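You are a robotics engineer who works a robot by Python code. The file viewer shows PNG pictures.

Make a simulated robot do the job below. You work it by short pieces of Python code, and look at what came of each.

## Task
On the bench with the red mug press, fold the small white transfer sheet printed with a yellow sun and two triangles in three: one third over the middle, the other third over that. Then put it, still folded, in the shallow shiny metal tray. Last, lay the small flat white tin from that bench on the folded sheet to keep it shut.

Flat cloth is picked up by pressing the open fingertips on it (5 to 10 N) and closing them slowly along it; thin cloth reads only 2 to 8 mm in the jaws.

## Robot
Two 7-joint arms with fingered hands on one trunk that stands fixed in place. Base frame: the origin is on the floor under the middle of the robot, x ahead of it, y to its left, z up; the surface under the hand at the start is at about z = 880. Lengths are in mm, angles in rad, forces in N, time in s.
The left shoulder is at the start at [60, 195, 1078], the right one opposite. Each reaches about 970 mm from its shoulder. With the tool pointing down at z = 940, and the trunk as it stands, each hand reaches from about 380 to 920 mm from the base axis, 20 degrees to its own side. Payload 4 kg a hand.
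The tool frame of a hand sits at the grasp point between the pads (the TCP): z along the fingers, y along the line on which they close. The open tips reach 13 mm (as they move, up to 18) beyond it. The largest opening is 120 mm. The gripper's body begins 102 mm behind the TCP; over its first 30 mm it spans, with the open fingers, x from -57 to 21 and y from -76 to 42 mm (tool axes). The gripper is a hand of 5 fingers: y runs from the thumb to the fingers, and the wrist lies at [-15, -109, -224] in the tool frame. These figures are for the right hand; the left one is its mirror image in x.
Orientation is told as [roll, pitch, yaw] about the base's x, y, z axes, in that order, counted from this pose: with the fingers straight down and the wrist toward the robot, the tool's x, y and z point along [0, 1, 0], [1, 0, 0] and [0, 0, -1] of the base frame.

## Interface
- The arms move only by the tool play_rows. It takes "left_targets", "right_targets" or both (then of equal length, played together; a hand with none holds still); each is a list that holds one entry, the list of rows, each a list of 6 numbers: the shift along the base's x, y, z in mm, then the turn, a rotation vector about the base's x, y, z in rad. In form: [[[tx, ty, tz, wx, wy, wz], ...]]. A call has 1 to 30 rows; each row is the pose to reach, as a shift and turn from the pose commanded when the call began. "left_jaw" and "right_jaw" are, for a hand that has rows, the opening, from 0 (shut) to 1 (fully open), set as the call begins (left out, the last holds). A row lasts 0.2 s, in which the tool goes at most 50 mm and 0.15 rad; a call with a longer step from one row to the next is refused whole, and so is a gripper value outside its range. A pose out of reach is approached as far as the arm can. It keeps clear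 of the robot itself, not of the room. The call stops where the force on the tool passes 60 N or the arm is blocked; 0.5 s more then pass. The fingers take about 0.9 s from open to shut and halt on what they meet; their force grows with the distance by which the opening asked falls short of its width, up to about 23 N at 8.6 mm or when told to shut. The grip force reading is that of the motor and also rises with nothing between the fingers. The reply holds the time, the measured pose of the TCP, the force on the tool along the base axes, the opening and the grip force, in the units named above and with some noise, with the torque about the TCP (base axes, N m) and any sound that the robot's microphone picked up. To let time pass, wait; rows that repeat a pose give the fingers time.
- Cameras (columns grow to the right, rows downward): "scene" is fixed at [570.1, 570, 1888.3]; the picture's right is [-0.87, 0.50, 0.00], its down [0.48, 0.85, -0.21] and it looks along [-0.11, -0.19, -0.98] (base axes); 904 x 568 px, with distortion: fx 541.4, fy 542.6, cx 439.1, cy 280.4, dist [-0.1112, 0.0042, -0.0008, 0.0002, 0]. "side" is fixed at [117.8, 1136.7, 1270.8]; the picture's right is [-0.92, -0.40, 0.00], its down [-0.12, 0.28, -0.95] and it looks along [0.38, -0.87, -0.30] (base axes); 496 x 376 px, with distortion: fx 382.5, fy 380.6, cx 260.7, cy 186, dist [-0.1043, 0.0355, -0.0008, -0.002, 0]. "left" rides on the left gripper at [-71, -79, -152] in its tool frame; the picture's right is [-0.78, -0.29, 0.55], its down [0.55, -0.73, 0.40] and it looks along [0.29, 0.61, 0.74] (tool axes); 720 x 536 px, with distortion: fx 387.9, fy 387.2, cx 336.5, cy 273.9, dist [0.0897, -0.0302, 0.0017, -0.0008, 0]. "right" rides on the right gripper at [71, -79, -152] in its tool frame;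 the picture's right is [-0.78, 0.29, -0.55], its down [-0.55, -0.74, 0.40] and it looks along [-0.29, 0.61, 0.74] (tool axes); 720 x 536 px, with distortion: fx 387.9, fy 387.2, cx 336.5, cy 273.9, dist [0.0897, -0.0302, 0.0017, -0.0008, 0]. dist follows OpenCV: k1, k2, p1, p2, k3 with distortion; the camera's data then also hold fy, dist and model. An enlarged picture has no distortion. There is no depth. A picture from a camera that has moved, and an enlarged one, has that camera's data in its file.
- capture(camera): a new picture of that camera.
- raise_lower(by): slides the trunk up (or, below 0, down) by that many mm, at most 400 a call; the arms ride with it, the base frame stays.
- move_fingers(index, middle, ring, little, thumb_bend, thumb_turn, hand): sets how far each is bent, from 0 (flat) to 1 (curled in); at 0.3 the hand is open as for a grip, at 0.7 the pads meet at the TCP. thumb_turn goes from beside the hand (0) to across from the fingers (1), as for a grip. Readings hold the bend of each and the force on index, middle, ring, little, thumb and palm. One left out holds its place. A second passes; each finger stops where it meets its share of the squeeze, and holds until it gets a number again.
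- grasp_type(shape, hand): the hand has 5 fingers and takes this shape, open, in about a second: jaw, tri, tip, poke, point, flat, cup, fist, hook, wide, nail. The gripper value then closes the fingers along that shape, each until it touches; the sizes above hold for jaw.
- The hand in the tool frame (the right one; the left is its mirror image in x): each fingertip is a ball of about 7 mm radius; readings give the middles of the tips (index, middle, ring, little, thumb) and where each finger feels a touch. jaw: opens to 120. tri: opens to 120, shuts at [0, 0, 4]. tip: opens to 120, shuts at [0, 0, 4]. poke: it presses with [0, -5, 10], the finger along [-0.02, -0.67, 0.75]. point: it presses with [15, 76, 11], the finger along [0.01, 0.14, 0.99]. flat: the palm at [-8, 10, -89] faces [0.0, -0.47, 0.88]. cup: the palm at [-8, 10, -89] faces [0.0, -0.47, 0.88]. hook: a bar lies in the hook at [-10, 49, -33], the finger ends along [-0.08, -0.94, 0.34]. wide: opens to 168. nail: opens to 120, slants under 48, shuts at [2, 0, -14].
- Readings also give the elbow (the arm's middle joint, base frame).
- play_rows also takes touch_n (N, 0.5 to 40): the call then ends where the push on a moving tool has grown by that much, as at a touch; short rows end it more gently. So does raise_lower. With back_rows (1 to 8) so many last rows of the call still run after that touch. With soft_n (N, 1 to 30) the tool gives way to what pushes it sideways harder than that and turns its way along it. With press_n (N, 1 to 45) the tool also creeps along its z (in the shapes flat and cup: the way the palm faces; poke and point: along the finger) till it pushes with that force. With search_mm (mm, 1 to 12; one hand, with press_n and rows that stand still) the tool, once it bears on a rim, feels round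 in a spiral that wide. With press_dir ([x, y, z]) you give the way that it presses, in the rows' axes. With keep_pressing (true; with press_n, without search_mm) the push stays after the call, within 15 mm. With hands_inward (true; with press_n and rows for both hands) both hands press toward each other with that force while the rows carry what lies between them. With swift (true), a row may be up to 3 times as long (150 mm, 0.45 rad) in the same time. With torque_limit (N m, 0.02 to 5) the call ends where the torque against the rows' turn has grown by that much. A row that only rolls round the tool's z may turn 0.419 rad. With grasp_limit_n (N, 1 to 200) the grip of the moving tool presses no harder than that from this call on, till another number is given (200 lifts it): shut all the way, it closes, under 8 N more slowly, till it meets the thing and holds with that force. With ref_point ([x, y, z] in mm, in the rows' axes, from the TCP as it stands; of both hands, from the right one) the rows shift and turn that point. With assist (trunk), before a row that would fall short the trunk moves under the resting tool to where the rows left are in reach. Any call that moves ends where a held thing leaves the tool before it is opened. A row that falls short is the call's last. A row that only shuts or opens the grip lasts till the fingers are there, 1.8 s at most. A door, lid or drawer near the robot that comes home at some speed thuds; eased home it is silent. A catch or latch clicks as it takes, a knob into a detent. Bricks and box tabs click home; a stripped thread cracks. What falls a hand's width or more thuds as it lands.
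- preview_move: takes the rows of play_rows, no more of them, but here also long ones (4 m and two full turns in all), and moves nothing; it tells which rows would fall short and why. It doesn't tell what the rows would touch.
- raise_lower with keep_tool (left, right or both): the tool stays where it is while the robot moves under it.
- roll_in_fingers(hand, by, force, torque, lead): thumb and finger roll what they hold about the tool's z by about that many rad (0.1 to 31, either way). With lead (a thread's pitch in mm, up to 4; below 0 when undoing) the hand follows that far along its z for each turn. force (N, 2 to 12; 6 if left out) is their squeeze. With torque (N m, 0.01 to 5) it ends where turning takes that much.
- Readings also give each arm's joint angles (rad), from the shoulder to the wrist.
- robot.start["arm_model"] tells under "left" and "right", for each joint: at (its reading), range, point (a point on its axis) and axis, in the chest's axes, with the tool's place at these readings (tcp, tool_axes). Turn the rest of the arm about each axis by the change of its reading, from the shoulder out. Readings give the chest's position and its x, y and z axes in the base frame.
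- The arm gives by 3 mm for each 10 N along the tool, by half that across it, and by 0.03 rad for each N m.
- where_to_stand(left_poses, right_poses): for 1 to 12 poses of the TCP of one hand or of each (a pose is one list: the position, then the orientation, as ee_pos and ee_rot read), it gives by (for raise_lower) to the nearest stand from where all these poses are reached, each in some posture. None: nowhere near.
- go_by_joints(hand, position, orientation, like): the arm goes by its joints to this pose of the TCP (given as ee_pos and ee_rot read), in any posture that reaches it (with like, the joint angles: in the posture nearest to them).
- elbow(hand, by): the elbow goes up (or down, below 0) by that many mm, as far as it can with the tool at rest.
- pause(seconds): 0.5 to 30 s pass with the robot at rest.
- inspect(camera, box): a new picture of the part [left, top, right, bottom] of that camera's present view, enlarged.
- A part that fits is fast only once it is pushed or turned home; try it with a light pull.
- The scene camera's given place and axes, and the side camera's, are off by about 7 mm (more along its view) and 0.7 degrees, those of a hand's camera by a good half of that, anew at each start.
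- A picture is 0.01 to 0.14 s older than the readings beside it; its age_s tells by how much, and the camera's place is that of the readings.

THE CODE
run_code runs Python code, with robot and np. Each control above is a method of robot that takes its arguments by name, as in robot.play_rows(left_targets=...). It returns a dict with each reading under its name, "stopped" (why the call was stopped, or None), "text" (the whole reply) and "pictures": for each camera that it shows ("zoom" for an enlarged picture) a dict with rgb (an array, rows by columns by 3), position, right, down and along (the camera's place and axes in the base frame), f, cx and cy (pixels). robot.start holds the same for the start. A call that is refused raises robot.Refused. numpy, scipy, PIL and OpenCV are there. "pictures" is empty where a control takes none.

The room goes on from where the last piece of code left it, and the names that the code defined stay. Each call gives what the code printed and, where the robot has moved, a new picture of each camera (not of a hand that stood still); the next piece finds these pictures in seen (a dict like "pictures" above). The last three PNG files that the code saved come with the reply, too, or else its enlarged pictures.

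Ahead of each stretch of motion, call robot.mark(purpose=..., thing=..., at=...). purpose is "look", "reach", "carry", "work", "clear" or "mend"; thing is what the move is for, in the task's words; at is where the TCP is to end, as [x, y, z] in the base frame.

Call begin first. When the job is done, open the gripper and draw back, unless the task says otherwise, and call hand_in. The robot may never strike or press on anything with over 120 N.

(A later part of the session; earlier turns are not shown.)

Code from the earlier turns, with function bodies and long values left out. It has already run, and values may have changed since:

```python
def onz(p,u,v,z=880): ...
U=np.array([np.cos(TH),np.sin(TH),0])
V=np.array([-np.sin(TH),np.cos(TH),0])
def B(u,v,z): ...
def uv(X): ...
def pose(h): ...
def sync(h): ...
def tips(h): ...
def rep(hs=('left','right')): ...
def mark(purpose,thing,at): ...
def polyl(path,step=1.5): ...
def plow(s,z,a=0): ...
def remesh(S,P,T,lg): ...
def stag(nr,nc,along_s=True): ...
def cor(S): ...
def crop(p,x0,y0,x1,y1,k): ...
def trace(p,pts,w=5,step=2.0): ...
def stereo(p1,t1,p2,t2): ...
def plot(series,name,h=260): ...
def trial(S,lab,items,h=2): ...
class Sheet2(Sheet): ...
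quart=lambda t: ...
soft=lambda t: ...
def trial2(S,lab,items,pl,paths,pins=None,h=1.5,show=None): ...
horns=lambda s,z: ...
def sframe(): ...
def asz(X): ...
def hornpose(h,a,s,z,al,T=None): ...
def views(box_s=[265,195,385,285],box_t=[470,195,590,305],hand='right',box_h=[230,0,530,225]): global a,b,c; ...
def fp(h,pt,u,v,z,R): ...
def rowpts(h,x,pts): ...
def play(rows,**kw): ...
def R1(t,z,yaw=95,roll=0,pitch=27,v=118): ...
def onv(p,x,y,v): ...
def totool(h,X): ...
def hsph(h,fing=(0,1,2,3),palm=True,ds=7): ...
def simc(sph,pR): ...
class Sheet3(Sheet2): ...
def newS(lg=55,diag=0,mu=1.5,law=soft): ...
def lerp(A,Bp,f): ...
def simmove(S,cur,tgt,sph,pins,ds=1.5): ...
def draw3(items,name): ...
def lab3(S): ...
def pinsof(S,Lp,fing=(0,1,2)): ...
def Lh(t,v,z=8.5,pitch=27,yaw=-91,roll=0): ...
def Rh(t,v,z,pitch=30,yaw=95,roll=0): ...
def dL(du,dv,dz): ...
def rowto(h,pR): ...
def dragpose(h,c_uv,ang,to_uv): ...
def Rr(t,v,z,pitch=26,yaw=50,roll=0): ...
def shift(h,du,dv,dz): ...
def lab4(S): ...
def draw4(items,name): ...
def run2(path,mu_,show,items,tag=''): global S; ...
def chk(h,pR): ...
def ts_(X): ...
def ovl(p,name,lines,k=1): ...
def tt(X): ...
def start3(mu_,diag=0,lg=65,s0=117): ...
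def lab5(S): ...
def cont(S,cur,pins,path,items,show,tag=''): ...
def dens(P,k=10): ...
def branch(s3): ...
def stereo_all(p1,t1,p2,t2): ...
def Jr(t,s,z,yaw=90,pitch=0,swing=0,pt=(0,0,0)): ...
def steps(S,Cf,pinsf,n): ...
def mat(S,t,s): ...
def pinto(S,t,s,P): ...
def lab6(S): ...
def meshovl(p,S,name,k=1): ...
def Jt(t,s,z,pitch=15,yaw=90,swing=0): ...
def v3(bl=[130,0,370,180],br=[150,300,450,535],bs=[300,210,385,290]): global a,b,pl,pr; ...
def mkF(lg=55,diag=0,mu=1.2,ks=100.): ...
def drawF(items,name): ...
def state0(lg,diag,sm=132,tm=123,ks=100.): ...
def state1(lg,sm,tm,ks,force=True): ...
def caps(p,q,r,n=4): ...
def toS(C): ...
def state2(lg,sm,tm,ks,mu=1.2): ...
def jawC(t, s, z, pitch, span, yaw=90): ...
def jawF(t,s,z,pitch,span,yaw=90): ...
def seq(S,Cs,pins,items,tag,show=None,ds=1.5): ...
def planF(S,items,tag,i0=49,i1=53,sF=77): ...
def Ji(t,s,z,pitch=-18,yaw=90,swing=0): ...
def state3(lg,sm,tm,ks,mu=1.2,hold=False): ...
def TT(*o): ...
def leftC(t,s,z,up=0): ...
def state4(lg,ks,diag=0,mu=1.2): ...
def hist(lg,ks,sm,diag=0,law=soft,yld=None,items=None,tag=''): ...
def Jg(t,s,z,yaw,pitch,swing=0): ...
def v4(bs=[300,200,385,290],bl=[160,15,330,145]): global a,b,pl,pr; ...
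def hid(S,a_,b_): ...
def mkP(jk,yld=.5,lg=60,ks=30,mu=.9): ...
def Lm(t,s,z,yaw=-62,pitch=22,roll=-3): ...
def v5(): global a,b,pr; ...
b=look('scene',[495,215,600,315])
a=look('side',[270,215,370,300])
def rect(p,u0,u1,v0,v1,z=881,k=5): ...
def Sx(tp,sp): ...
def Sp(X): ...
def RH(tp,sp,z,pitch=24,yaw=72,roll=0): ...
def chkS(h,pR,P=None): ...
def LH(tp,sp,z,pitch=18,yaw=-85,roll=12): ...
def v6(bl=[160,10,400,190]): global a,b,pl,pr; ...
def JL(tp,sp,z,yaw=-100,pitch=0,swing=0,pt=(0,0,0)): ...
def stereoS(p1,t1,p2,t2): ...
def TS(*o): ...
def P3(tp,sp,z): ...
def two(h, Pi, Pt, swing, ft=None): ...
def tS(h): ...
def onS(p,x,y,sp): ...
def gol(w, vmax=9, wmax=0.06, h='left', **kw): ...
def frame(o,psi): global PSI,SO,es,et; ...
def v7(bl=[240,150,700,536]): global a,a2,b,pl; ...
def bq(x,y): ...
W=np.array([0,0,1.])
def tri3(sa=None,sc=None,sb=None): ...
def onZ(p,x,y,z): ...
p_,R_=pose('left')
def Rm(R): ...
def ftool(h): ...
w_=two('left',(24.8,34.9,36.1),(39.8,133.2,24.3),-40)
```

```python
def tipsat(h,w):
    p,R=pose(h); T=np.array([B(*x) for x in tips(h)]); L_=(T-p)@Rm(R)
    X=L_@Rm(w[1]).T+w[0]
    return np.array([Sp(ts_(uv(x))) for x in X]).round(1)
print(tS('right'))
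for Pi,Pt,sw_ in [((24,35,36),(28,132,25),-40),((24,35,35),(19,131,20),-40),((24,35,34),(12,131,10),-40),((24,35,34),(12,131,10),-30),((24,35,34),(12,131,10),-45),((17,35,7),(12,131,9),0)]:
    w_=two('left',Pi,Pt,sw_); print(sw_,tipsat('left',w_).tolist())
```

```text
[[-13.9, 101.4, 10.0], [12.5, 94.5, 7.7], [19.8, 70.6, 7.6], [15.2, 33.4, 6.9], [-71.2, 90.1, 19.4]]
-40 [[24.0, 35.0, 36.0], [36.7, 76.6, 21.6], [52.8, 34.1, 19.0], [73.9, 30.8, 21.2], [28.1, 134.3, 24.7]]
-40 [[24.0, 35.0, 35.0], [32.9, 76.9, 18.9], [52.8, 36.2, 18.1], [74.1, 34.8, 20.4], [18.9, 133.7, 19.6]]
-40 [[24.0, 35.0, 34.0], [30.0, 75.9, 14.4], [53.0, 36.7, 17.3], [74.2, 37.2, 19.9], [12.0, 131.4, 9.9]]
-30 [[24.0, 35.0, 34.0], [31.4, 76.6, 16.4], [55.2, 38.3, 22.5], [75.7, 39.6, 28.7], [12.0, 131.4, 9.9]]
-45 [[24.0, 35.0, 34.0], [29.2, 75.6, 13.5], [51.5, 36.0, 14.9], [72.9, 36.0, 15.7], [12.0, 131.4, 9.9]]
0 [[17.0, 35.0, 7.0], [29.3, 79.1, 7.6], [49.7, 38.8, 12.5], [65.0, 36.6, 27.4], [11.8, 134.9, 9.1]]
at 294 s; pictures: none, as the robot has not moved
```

```python
WP=[two('left',(25,35,37),(31,132,26),-38),two('left',(25,35,38),(21,131,22.5),-35)]
mark('work','transfer sheet',two('left',(25,35,39),(12,131,9.5),-30)[0])
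gol(WP,vmax=6,wmax=0.05)
rep(); print(tS('left')); print(tS('right'))
v7()
```

```text
t 296.2 stopped None
left uvz [505.  117.2 912.1] rot [-0.612, -0.136, -0.551] F [ 0.2 -0.5  0.3] open 83.9 ff [0.0, 0.0, 0.0, 0.0, 0.1, 0.0]
   tips [[508.8, 67.9, 917.6], [513.0, 110.8, 902.4], [538.5, 73.3, 903.3], [559.5, 74.9, 907.4], [491.1, 165.1, 901.8]]
right uvz [411.   51.5 816. ] rot [0.109, -0.463, 1.655] F [-0.2 -0.9  6. ] open 0.1 ff [0.1, 0.1, 0.0, 0.0, 0.1, 0.1]
   tips [[463.3, 128.2, 892.4], [489.9, 124.2, 889.3], [500.8, 102.2, 888.9], [501.0, 64.8, 887.5], [408.1, 108.9, 901.5]]
[[22.4, 35.5, 37.6], [32.5, 77.4, 22.4], [52.6, 36.7, 23.3], [73.6, 35.4, 27.4], [18.4, 134.2, 21.8]]
[[-14.2, 101.5, 12.4], [11.5, 93.9, 9.3], [19.3, 70.6, 8.9], [14.3, 33.5, 7.5], [-71.6, 90.1, 21.5]]
at 296 s; pictures: scene, left, side, b.png, a.png, c.png
```

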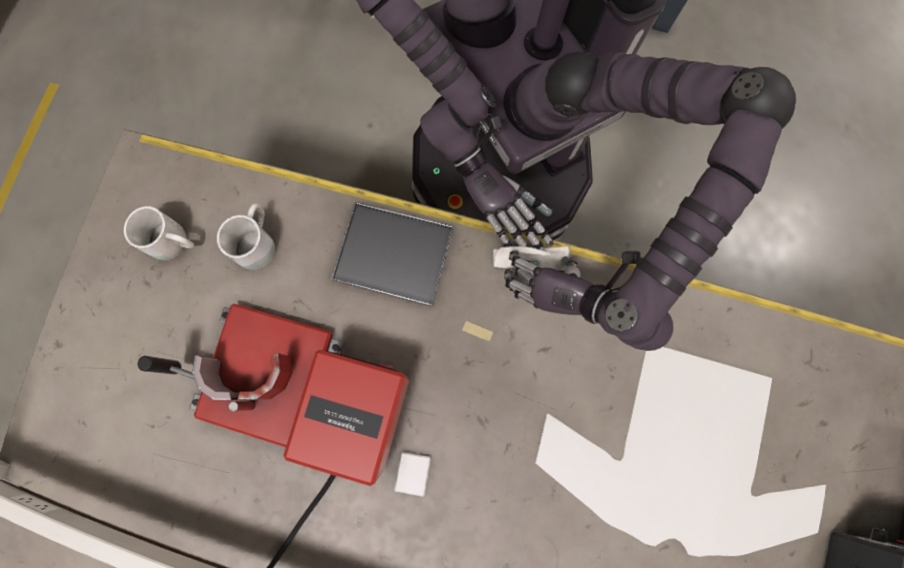

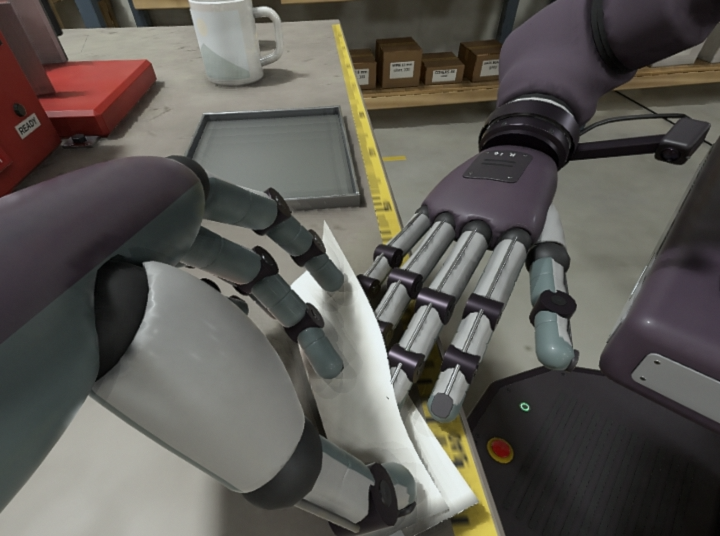

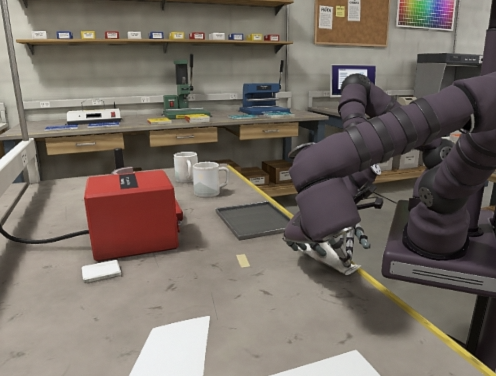

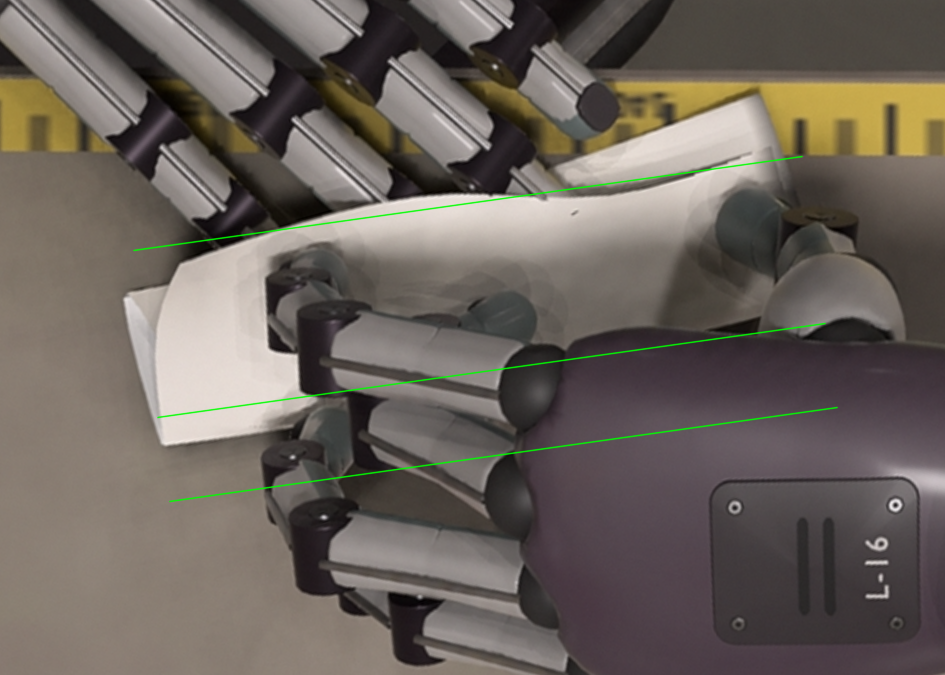

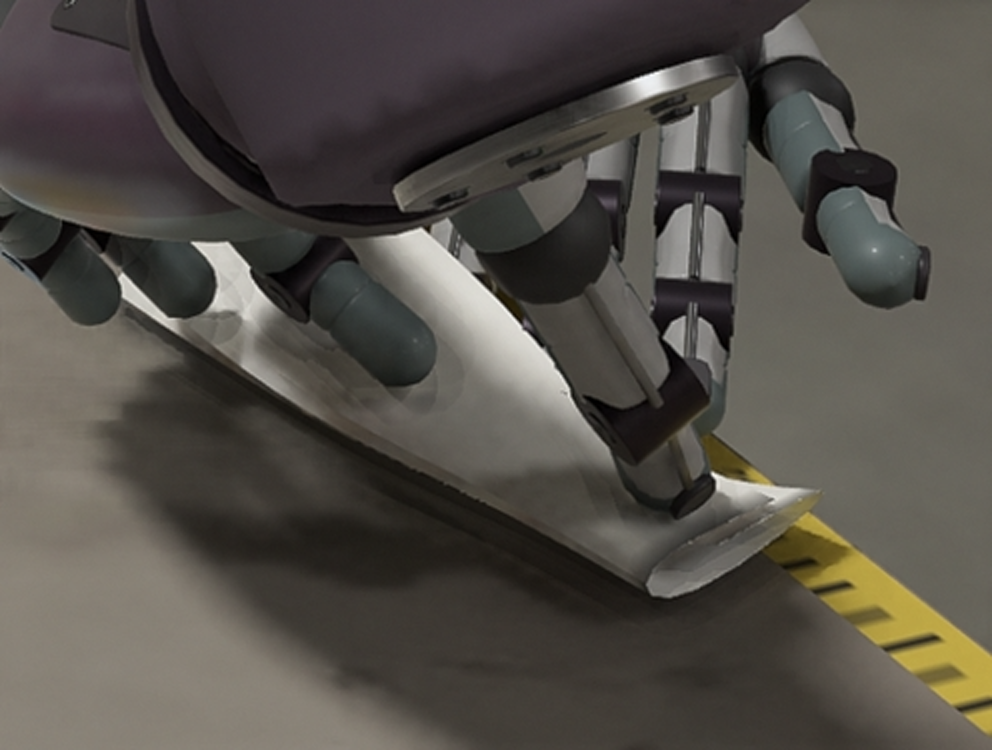

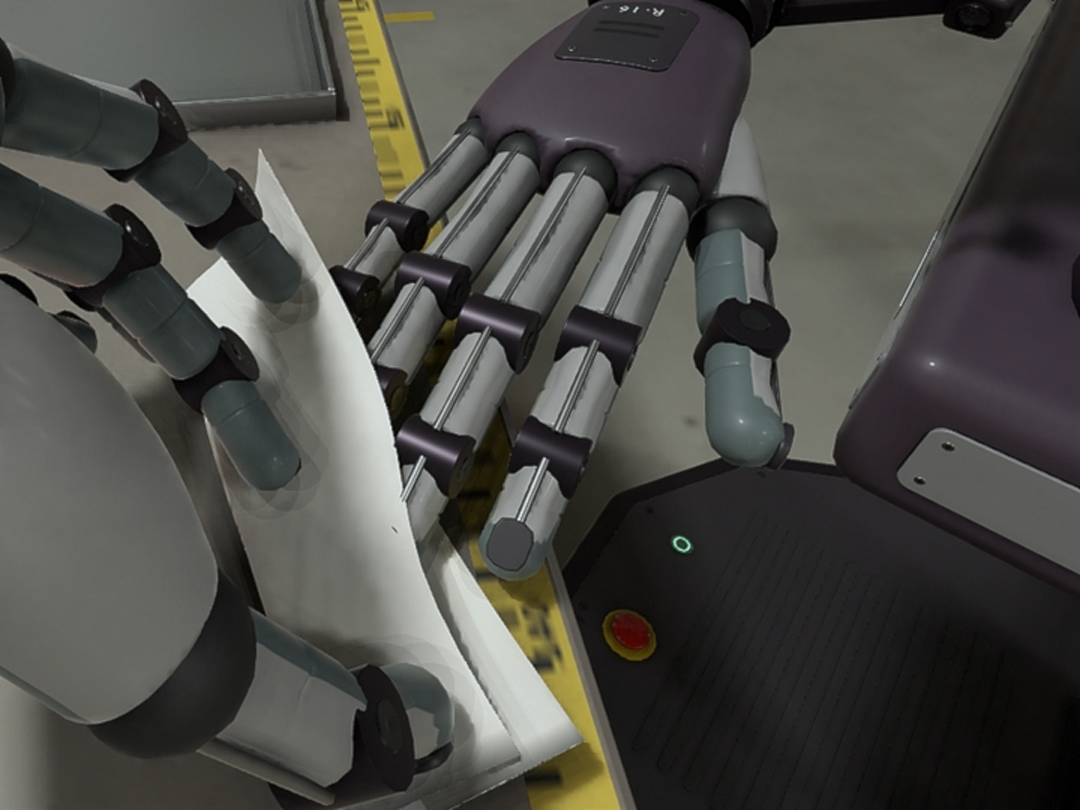

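```python
WP=[two('left',(25,34,38),(17,130,16),-33),two('left',(25,34,37),(15,130,10),-31)]
gol(WP,vmax=5,wmax=0.05)
r=play({'left':np.zeros((4,6))},press_n=4,press_dir=[0,0,-1],keep_pressing=True)
rep(); print(tS('left')); print(tS('right'))
v7()
```

```text
t 299.1 stopped None
left uvz [503.7 115.1 909.4] rot [-0.537, -0.248, -0.487] F [0.9 0.4 3.8] open 84.5 ff [0.0, 0.0, 0.1, 0.0, 0.0, 0.1]
   tips [[510.6, 66.9, 919.8], [513.6, 109.1, 902.0], [541.2, 73.5, 907.9], [561.4, 77.2, 913.9], [487.5, 159.2, 894.4]]
right uvz [410.1  52.3 814.3] rot [0.11, -0.463, 1.649] F [-0.4 -0.4  5.5] open 0.1 ff [0.0, 0.1, 0.0, 0.0, 0.0, 0.0]
   tips [[462.8, 128.6, 890.7], [489.1, 124.3, 887.9], [500.2, 102.4, 887.1], [500.3, 66.2, 886.0], [407.5, 109.6, 899.9]]
[[24.1, 34.2, 39.8], [32.9, 75.6, 22.0], [55.3, 36.5, 27.9], [75.8, 37.4, 33.9], [14.0, 128.9, 14.4]]
[[-14.7, 102.0, 10.7], [10.8, 94.1, 7.9], [18.7, 70.8, 7.1], [13.8, 35.0, 6.0], [-72.1, 90.9, 19.9]]
at 299 s; pictures: scene, left, side, b.png, a.png, c.png
```

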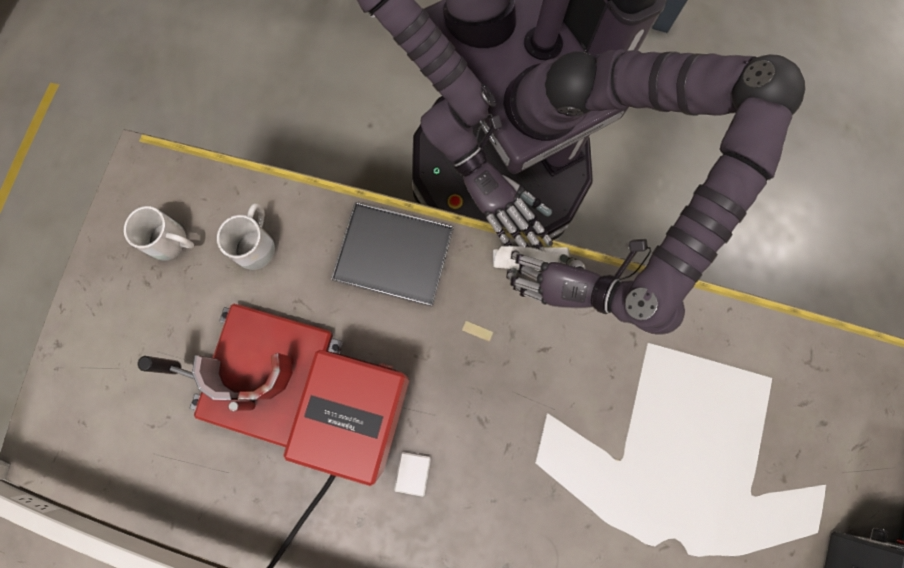

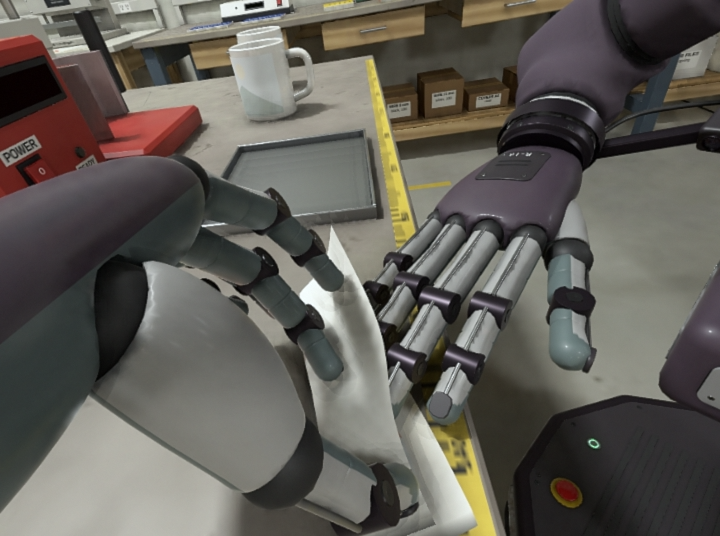

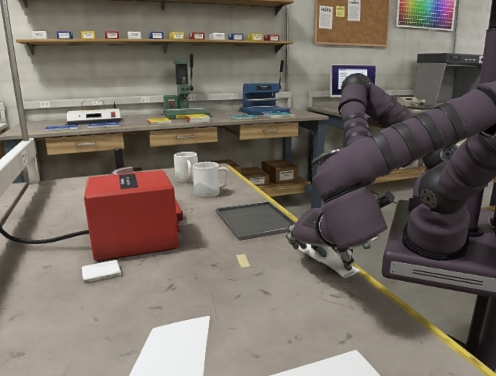

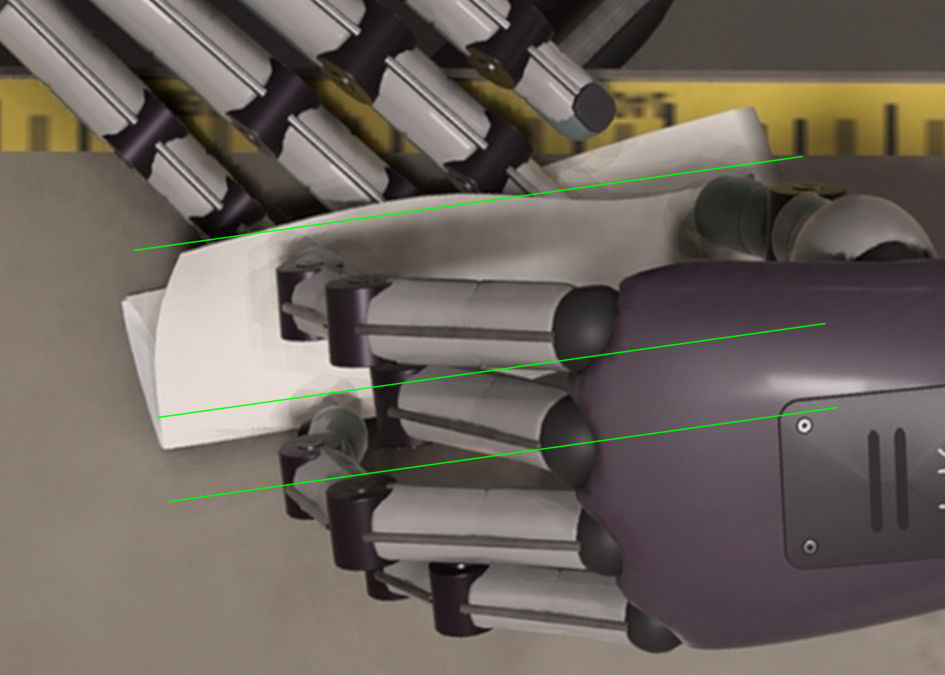

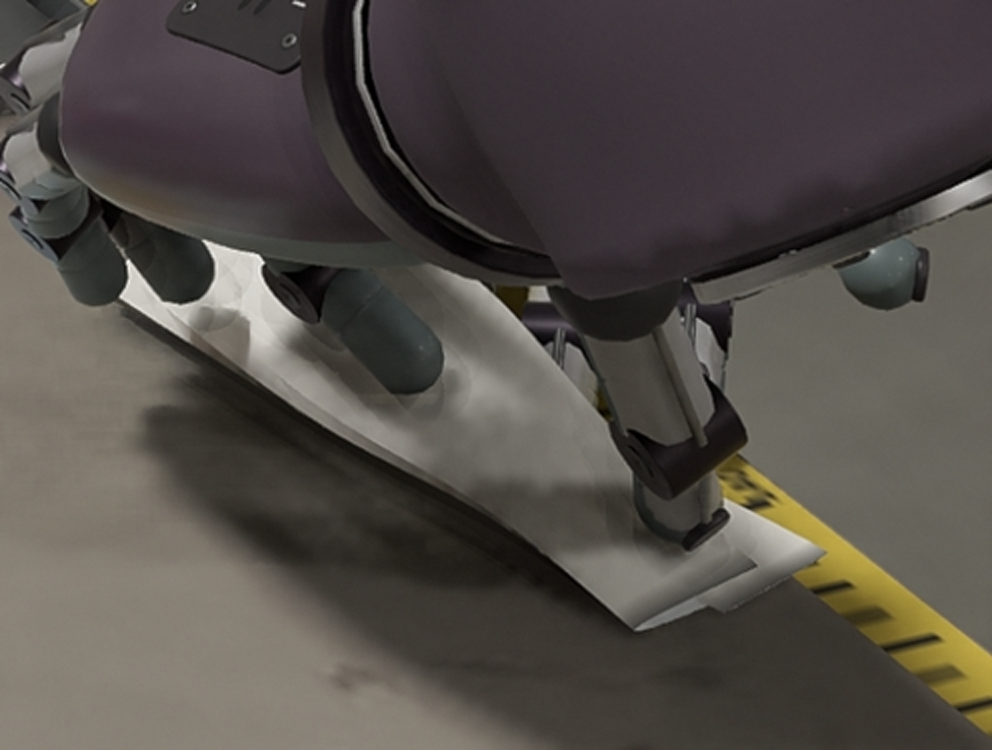

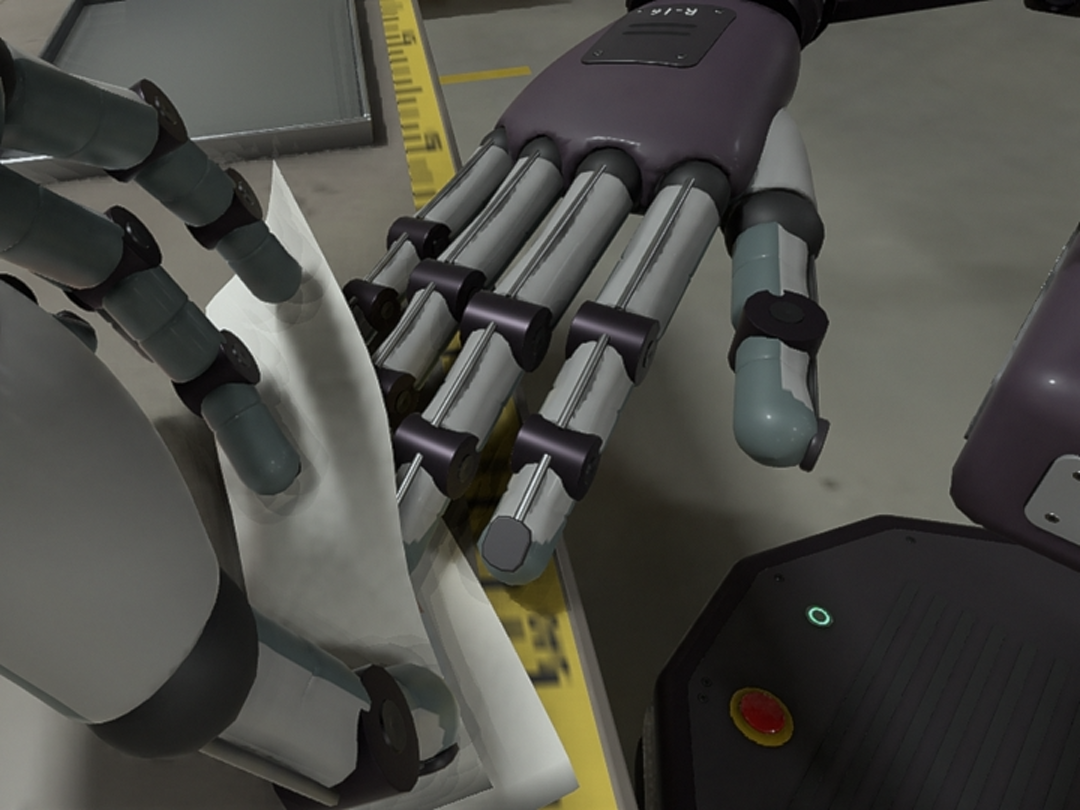

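```python
dd=-(np.cos(np.radians(52))*U+np.sin(np.radians(52))*V)
rows=np.array([np.r_[dd*d_+W*z_,0,0,0] for d_,z_ in ((0,5),(0,10),(0,13),(4,14),(14,14.5),(28,15),(42,16),(50,18))])
mark('clear','transfer sheet',pose('right')[0]+rows[-1,:3])
r=play({'right':rows})
rep(); print(tS('left')); print(tS('right'))
v7()
```

```text
STOP: stopped in row 8 (left hand): the held thing left the tool; the commanded pose is now the measured one
t 301.1 stopped stopped in row 8 (left hand): the held thing left the tool; the commanded pose is now the measured one
left uvz [503.8 114.9 907.2] rot [-0.539, -0.25, -0.487] F [ 0.3 -0.4  0.1] open 83.8 ff [0.0, 0.0, 0.0, 0.0, 0.0, 0.0]
   tips [[510.6, 66.7, 917.7], [513.1, 108.2, 898.8], [541.2, 73.2, 905.8], [561.4, 76.9, 911.7], [486.6, 157.8, 891.9]]
right uvz [393.8  33.  827.3] rot [0.118, -0.442, 1.651] F [-0.3  0.8  0.4] open 0.1 ff [0.0, 0.0, 0.0, 0.1, 0.1, 0.0]
   tips [[447.6, 110.5, 901.8], [473.8, 106.2, 899.0], [485.6, 84.8, 896.7], [485.2, 47.2, 896.3], [392.5, 91.3, 912.3]]
[[24.0, 34.0, 37.7], [32.3, 74.8, 18.8], [55.2, 36.2, 25.8], [75.8, 37.1, 31.7], [12.9, 127.6, 11.9]]
[[-32.3, 86.2, 21.8], [-6.9, 78.3, 19.0], [1.8, 55.4, 16.7], [-3.8, 18.3, 16.3], [-89.5, 74.8, 32.3]]
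at 301 s; pictures: scene, right, side, b.png, a.png, c.png
```

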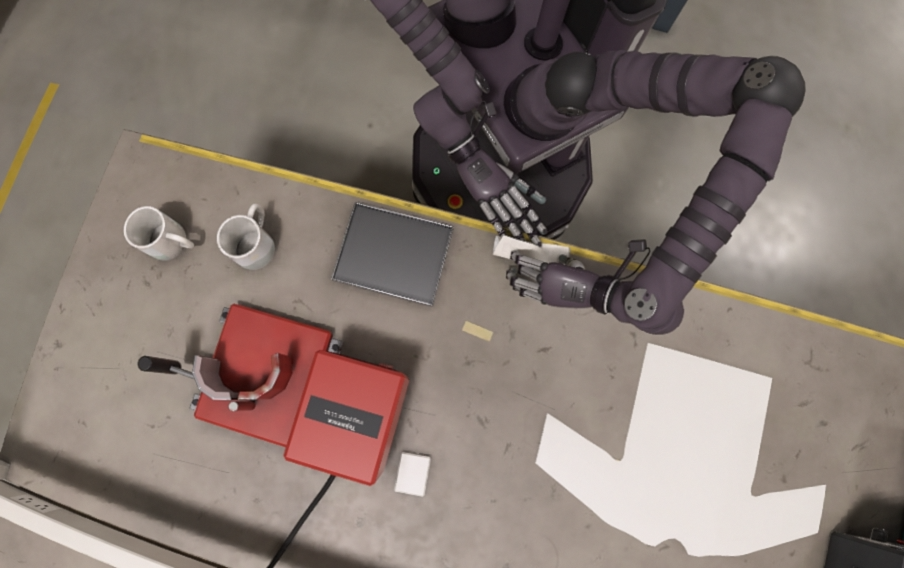

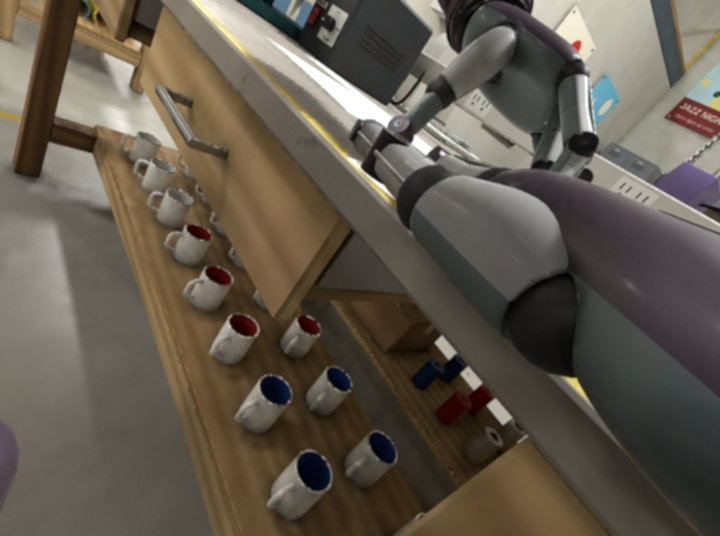

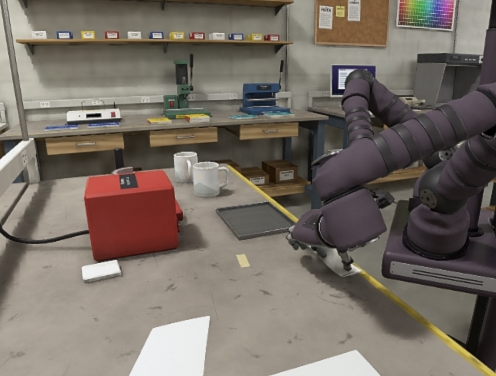

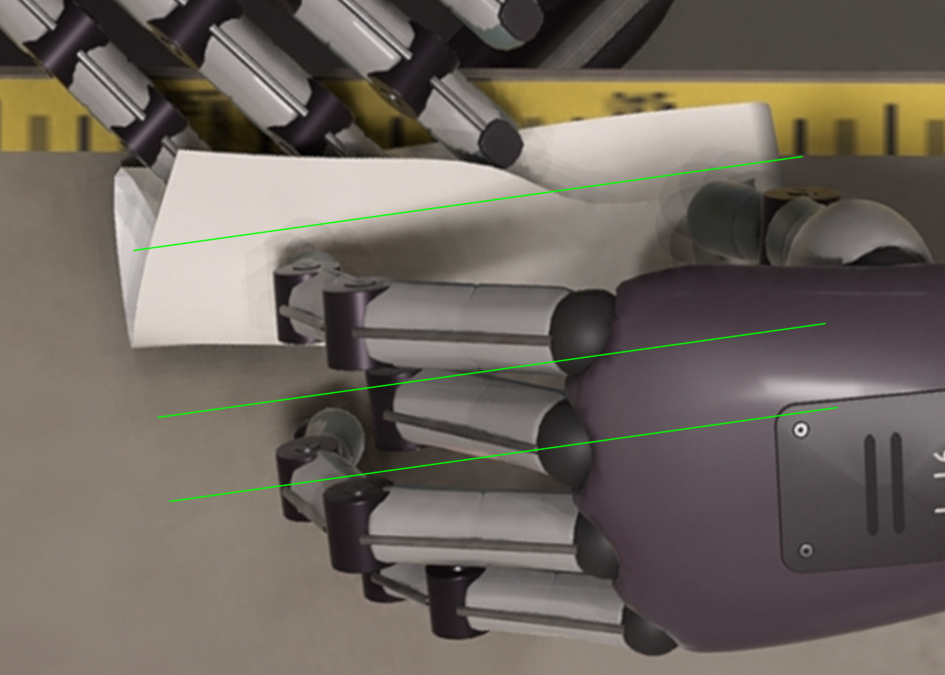

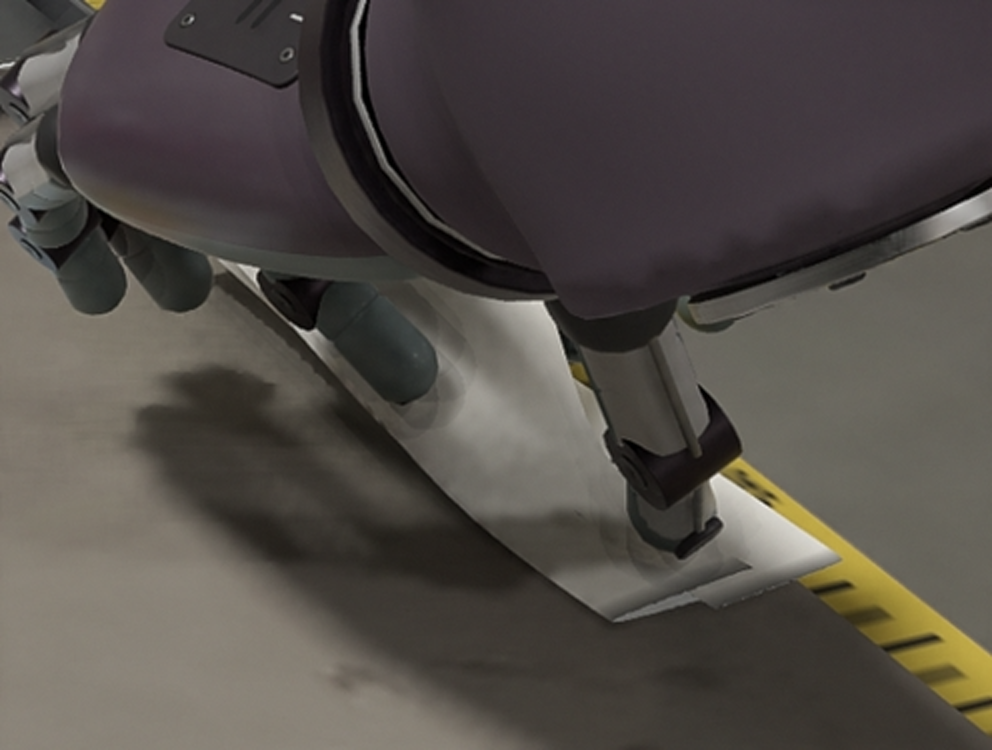

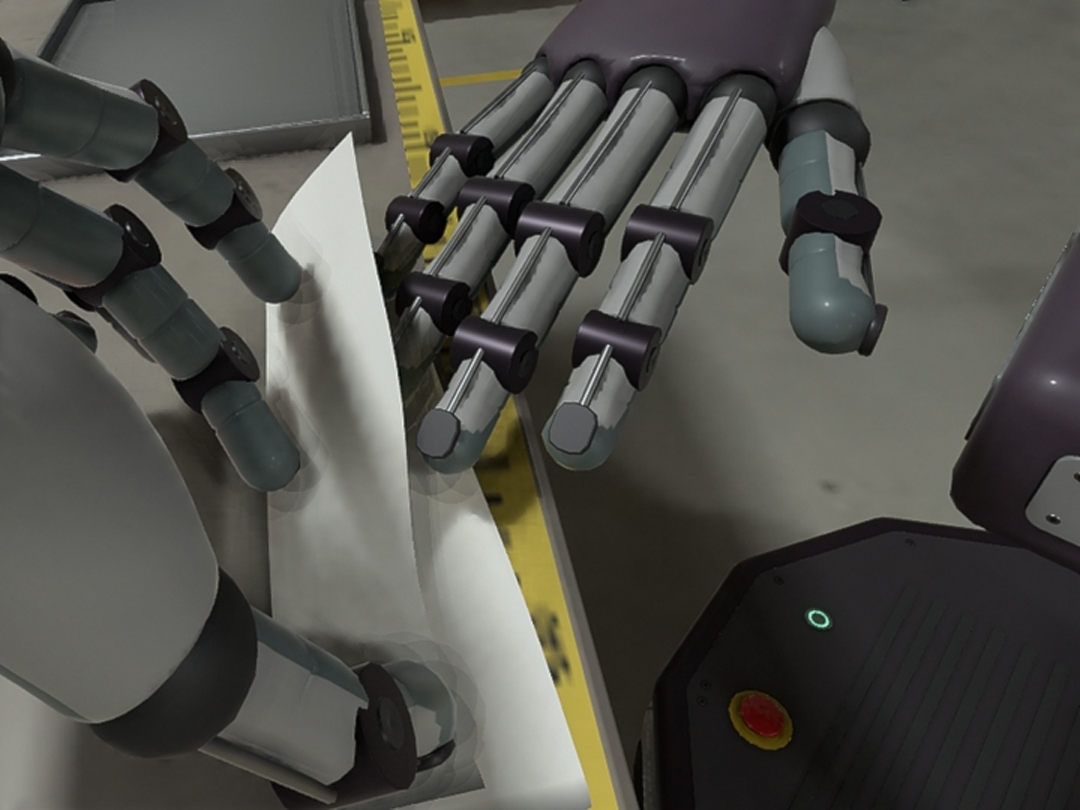

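```python
print('crease2 R',[onZ(b,*bq(133,347),z) for z in (2,8)])
print('V R',[onZ(b,*bq(116,172),z) for z in (2,8,14)])
print('flap2 R corner',tri3(None,(352,131),(178,151)))
for x,y in ((200,346),(300,345)): print('crease2',onZ(b,*bq(x,y),5))
for x,y in ((525,129),(650,114),(765,103)): print('V',onZ(b,*bq(x,y),5))
for x,y in ((300,345),(400,450),(480,535),(560,585),(615,622)): print('side crease',onZ(a,x/2,y/2,2))
print('V L',tri3((843,560),None,(767,104)))
print('flap2 L',tri3((752,567),(487,790)))
for Pi,sw_ in [((0,35,28),-40),((2,35,22),-31),((3,35,26),-45),((6,35,24),-45),((-2,35,18),-20)]:
    w_=two('left',Pi,(13,127.5,9.5),sw_); print(sw_,tipsat('left',w_).tolist())
```

```text
crease2 R [array([21.6, -3.2,  2. ]), array([23.3, -3.5,  8. ])]
V R [array([-17.4,  -1.4,   2. ]), array([-15.5,  -1.9,   8. ]), array([-13.6,  -2.3,  14. ])]
flap2 R corner ([-1.5, 7.8, 60.3], [0.1, 0.1])
crease2 [24.3 11.4  5. ]
crease2 [27.2 33.3  5. ]
V [-13.2  89.3   5. ]
V [-12.7 117.2   5. ]
V [-11.6 142.8   5. ]
side crease [21.5 34.9  2. ]
side crease [30.4 77.6  2. ]
side crease [ 37.1 109.2   2. ]
side crease [ 35.8 129.6   2. ]
side crease [ 35.4 143.8   2. ]
V L ([-14.3, 145.2, 0.1], [1.7, 1.7])
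flap2 L ([4.3, 144.3, 3.9], [0.3, 0.3])
-40 [[0.0, 35.0, 28.0], [17.0, 73.4, 10.0], [28.4, 29.5, 11.2], [49.0, 23.9, 13.7], [13.4, 129.9, 9.0]]
-31 [[2.0, 35.0, 22.0], [19.8, 74.8, 8.4], [33.0, 31.5, 9.8], [53.1, 26.6, 15.3], [13.4, 131.2, 9.0]]
-45 [[3.0, 35.0, 26.0], [18.0, 74.2, 7.8], [30.0, 30.5, 6.7], [50.7, 25.1, 7.3], [13.4, 130.7, 8.9]]
-45 [[6.0, 35.0, 24.0], [19.7, 74.9, 6.7], [33.1, 31.7, 4.7], [54.1, 27.1, 5.2], [13.3, 131.3, 8.9]]
-20 [[-2.0, 35.0, 18.0], [18.8, 74.7, 8.8], [30.7, 30.9, 11.9], [49.2, 25.7, 21.1], [13.5, 131.0, 9.2]]
at 301 s; pictures: none, as the robot has not moved
```

```python
sync('left'); sync('right')
mark('mend','transfer sheet',pose('right')[0]+np.array([0,0,-12]))
r=play({'right':np.array([[0,0,-5,0,0,0],[0,0,-9,0,0,0],[0,0,-11,0,0,0]],float)})
r=play({'right':np.zeros((3,6))},press_n=5,press_dir=[0,0,-1],keep_pressing=True)
rep(['right']); print(tS('right'))
WP=[two('left',(19,34,30),(13,127.5,10.5),-28),two('left',(14,34,20),(13,127.5,9),-25)]
for w_ in WP: print(tipsat('left',w_).tolist())
v7()
```

```text
STOP: stopped in row 3 (left hand): the held thing left the tool; the commanded pose is now the measured one
STOP: stopped in row 3 (left hand): the held thing left the tool; the commanded pose is now the measured one
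t 303.6 stopped stopped in row 3 (left hand): the held thing left the tool; the commanded pose is now the measured one
right uvz [391.5  33.3 816.9] rot [0.117, -0.448, 1.65] F [-0.1  1.1  1.9] open 0.1 ff [0.1, 0.0, 0.0, 0.0, 0.0, 0.0]
   tips [[445.1, 110.4, 891.9], [471.3, 106.0, 889.3], [482.3, 83.9, 887.2], [482.6, 47.0, 886.4], [390.0, 91.2, 902.1]]
[[-34.7, 86.4, 11.9], [-9.4, 78.4, 9.3], [-1.6, 55.0, 7.2], [-6.4, 18.4, 6.4], [-92.0, 75.1, 22.1]]
[[19.0, 34.0, 30.0], [29.7, 75.5, 14.2], [50.7, 35.6, 19.5], [71.1, 35.2, 26.3], [12.9, 129.4, 10.1]]
[[14.0, 34.0, 20.0], [27.2, 76.2, 8.5], [46.2, 35.1, 11.1], [66.1, 33.1, 18.6], [12.9, 131.0, 8.6]]
at 304 s; pictures: scene, right, side, b.png, a.png, c.png
```

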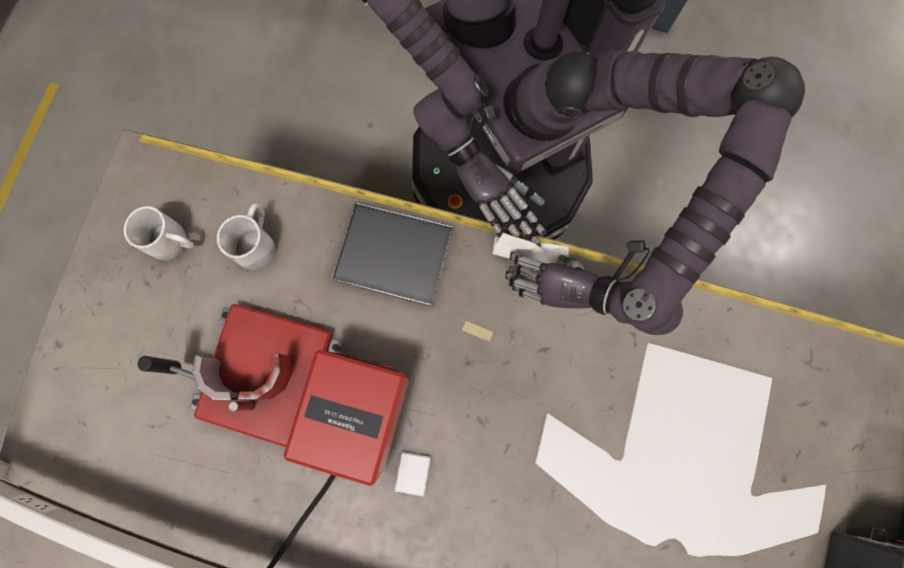

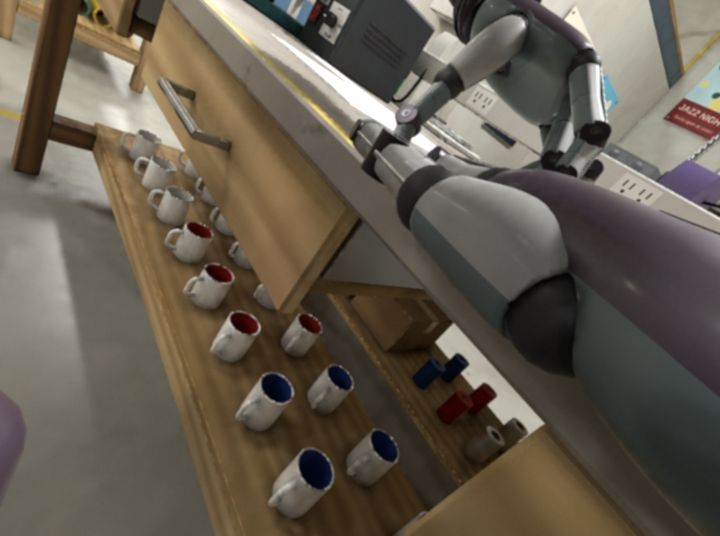

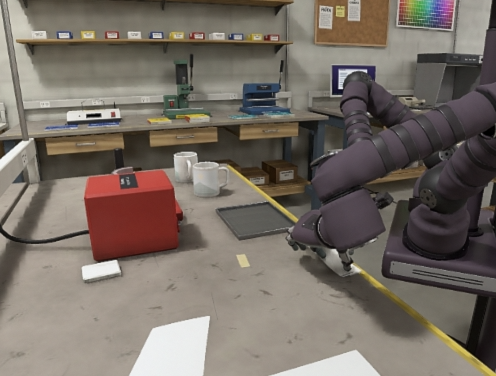

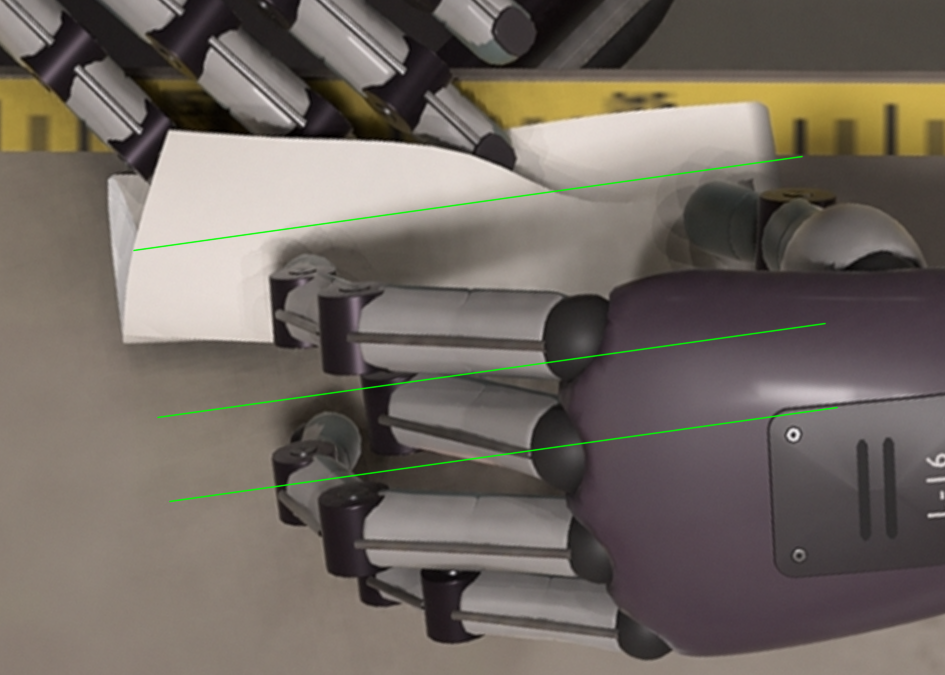

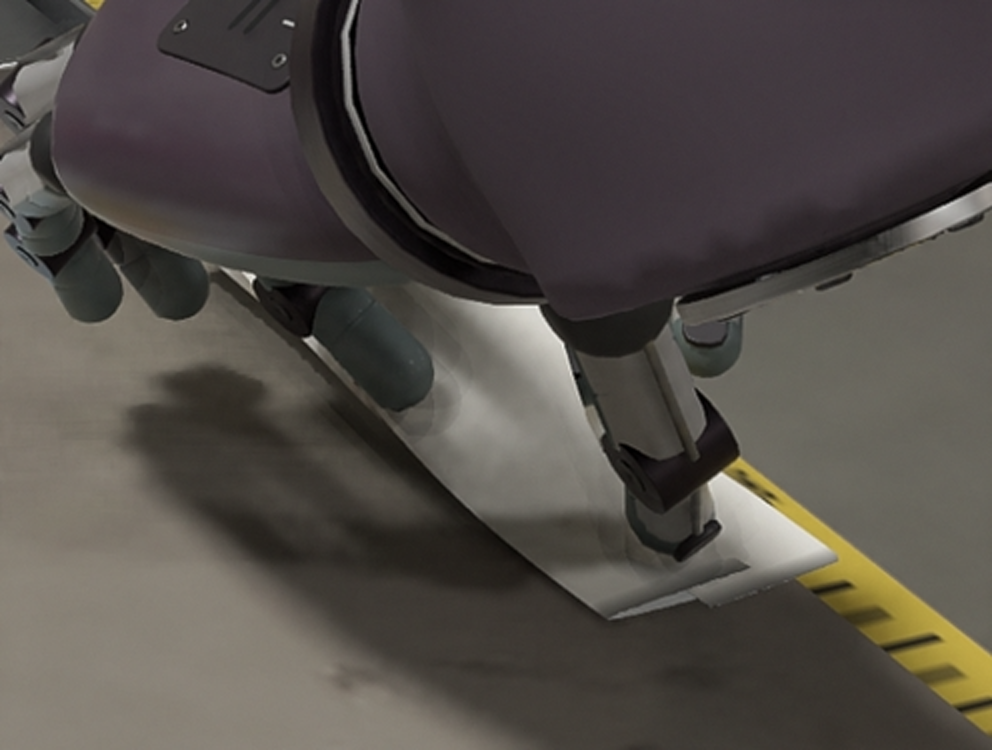

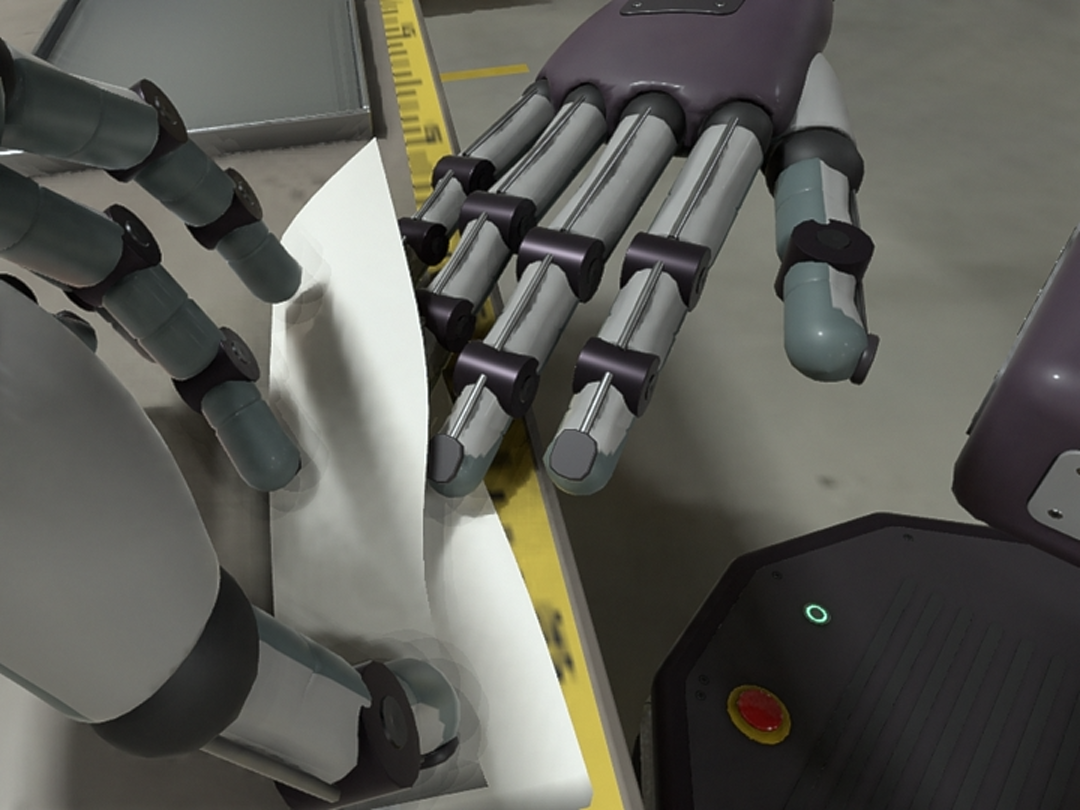

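```python
print(tS('left'))
sync('left')
mark('work','transfer sheet',WP[-1][0])
gol(WP,vmax=5,wmax=0.05)
rep(); print(tS('left')); print(tS('right'))
v7()
```

```text
[[23.7, 33.5, 34.9], [32.0, 74.3, 16.1], [54.9, 35.8, 23.0], [75.5, 36.5, 29.0], [12.8, 127.2, 9.5]]
t 305.1 stopped None
left uvz [499.4 114.9 897.7] rot [-0.445, -0.113, -0.589] F [1.8 0.2 5.5] open 82.8 ff [0.1, 0.0, 0.0, 0.0, 0.5, 0.0]
   tips [[501.7, 65.2, 900.8], [509.4, 107.7, 888.9], [533.4, 70.8, 891.6], [553.4, 71.7, 899.0], [486.7, 161.0, 888.5]]
right uvz [391.3  33.2 816.9] rot [0.115, -0.447, 1.65] F [-0.4 -0.6  0. ] open 0.1 ff [0.0, 0.0, 0.0, 0.0, 0.1, 0.1]
   tips [[444.9, 110.4, 891.8], [471.1, 106.0, 889.2], [481.5, 83.7, 886.7], [482.4, 47.0, 886.4], [389.7, 91.3, 902.0]]
[[15.0, 33.8, 20.8], [28.6, 74.8, 8.9], [47.2, 34.9, 11.6], [67.1, 33.0, 19.0], [13.5, 130.7, 8.5]]
[[-34.9, 86.5, 11.8], [-9.6, 78.5, 9.2], [-2.4, 54.9, 6.7], [-6.6, 18.5, 6.4], [-92.3, 75.2, 22.0]]
at 305 s; pictures: scene, left, side, b.png, a.png, c.png
```

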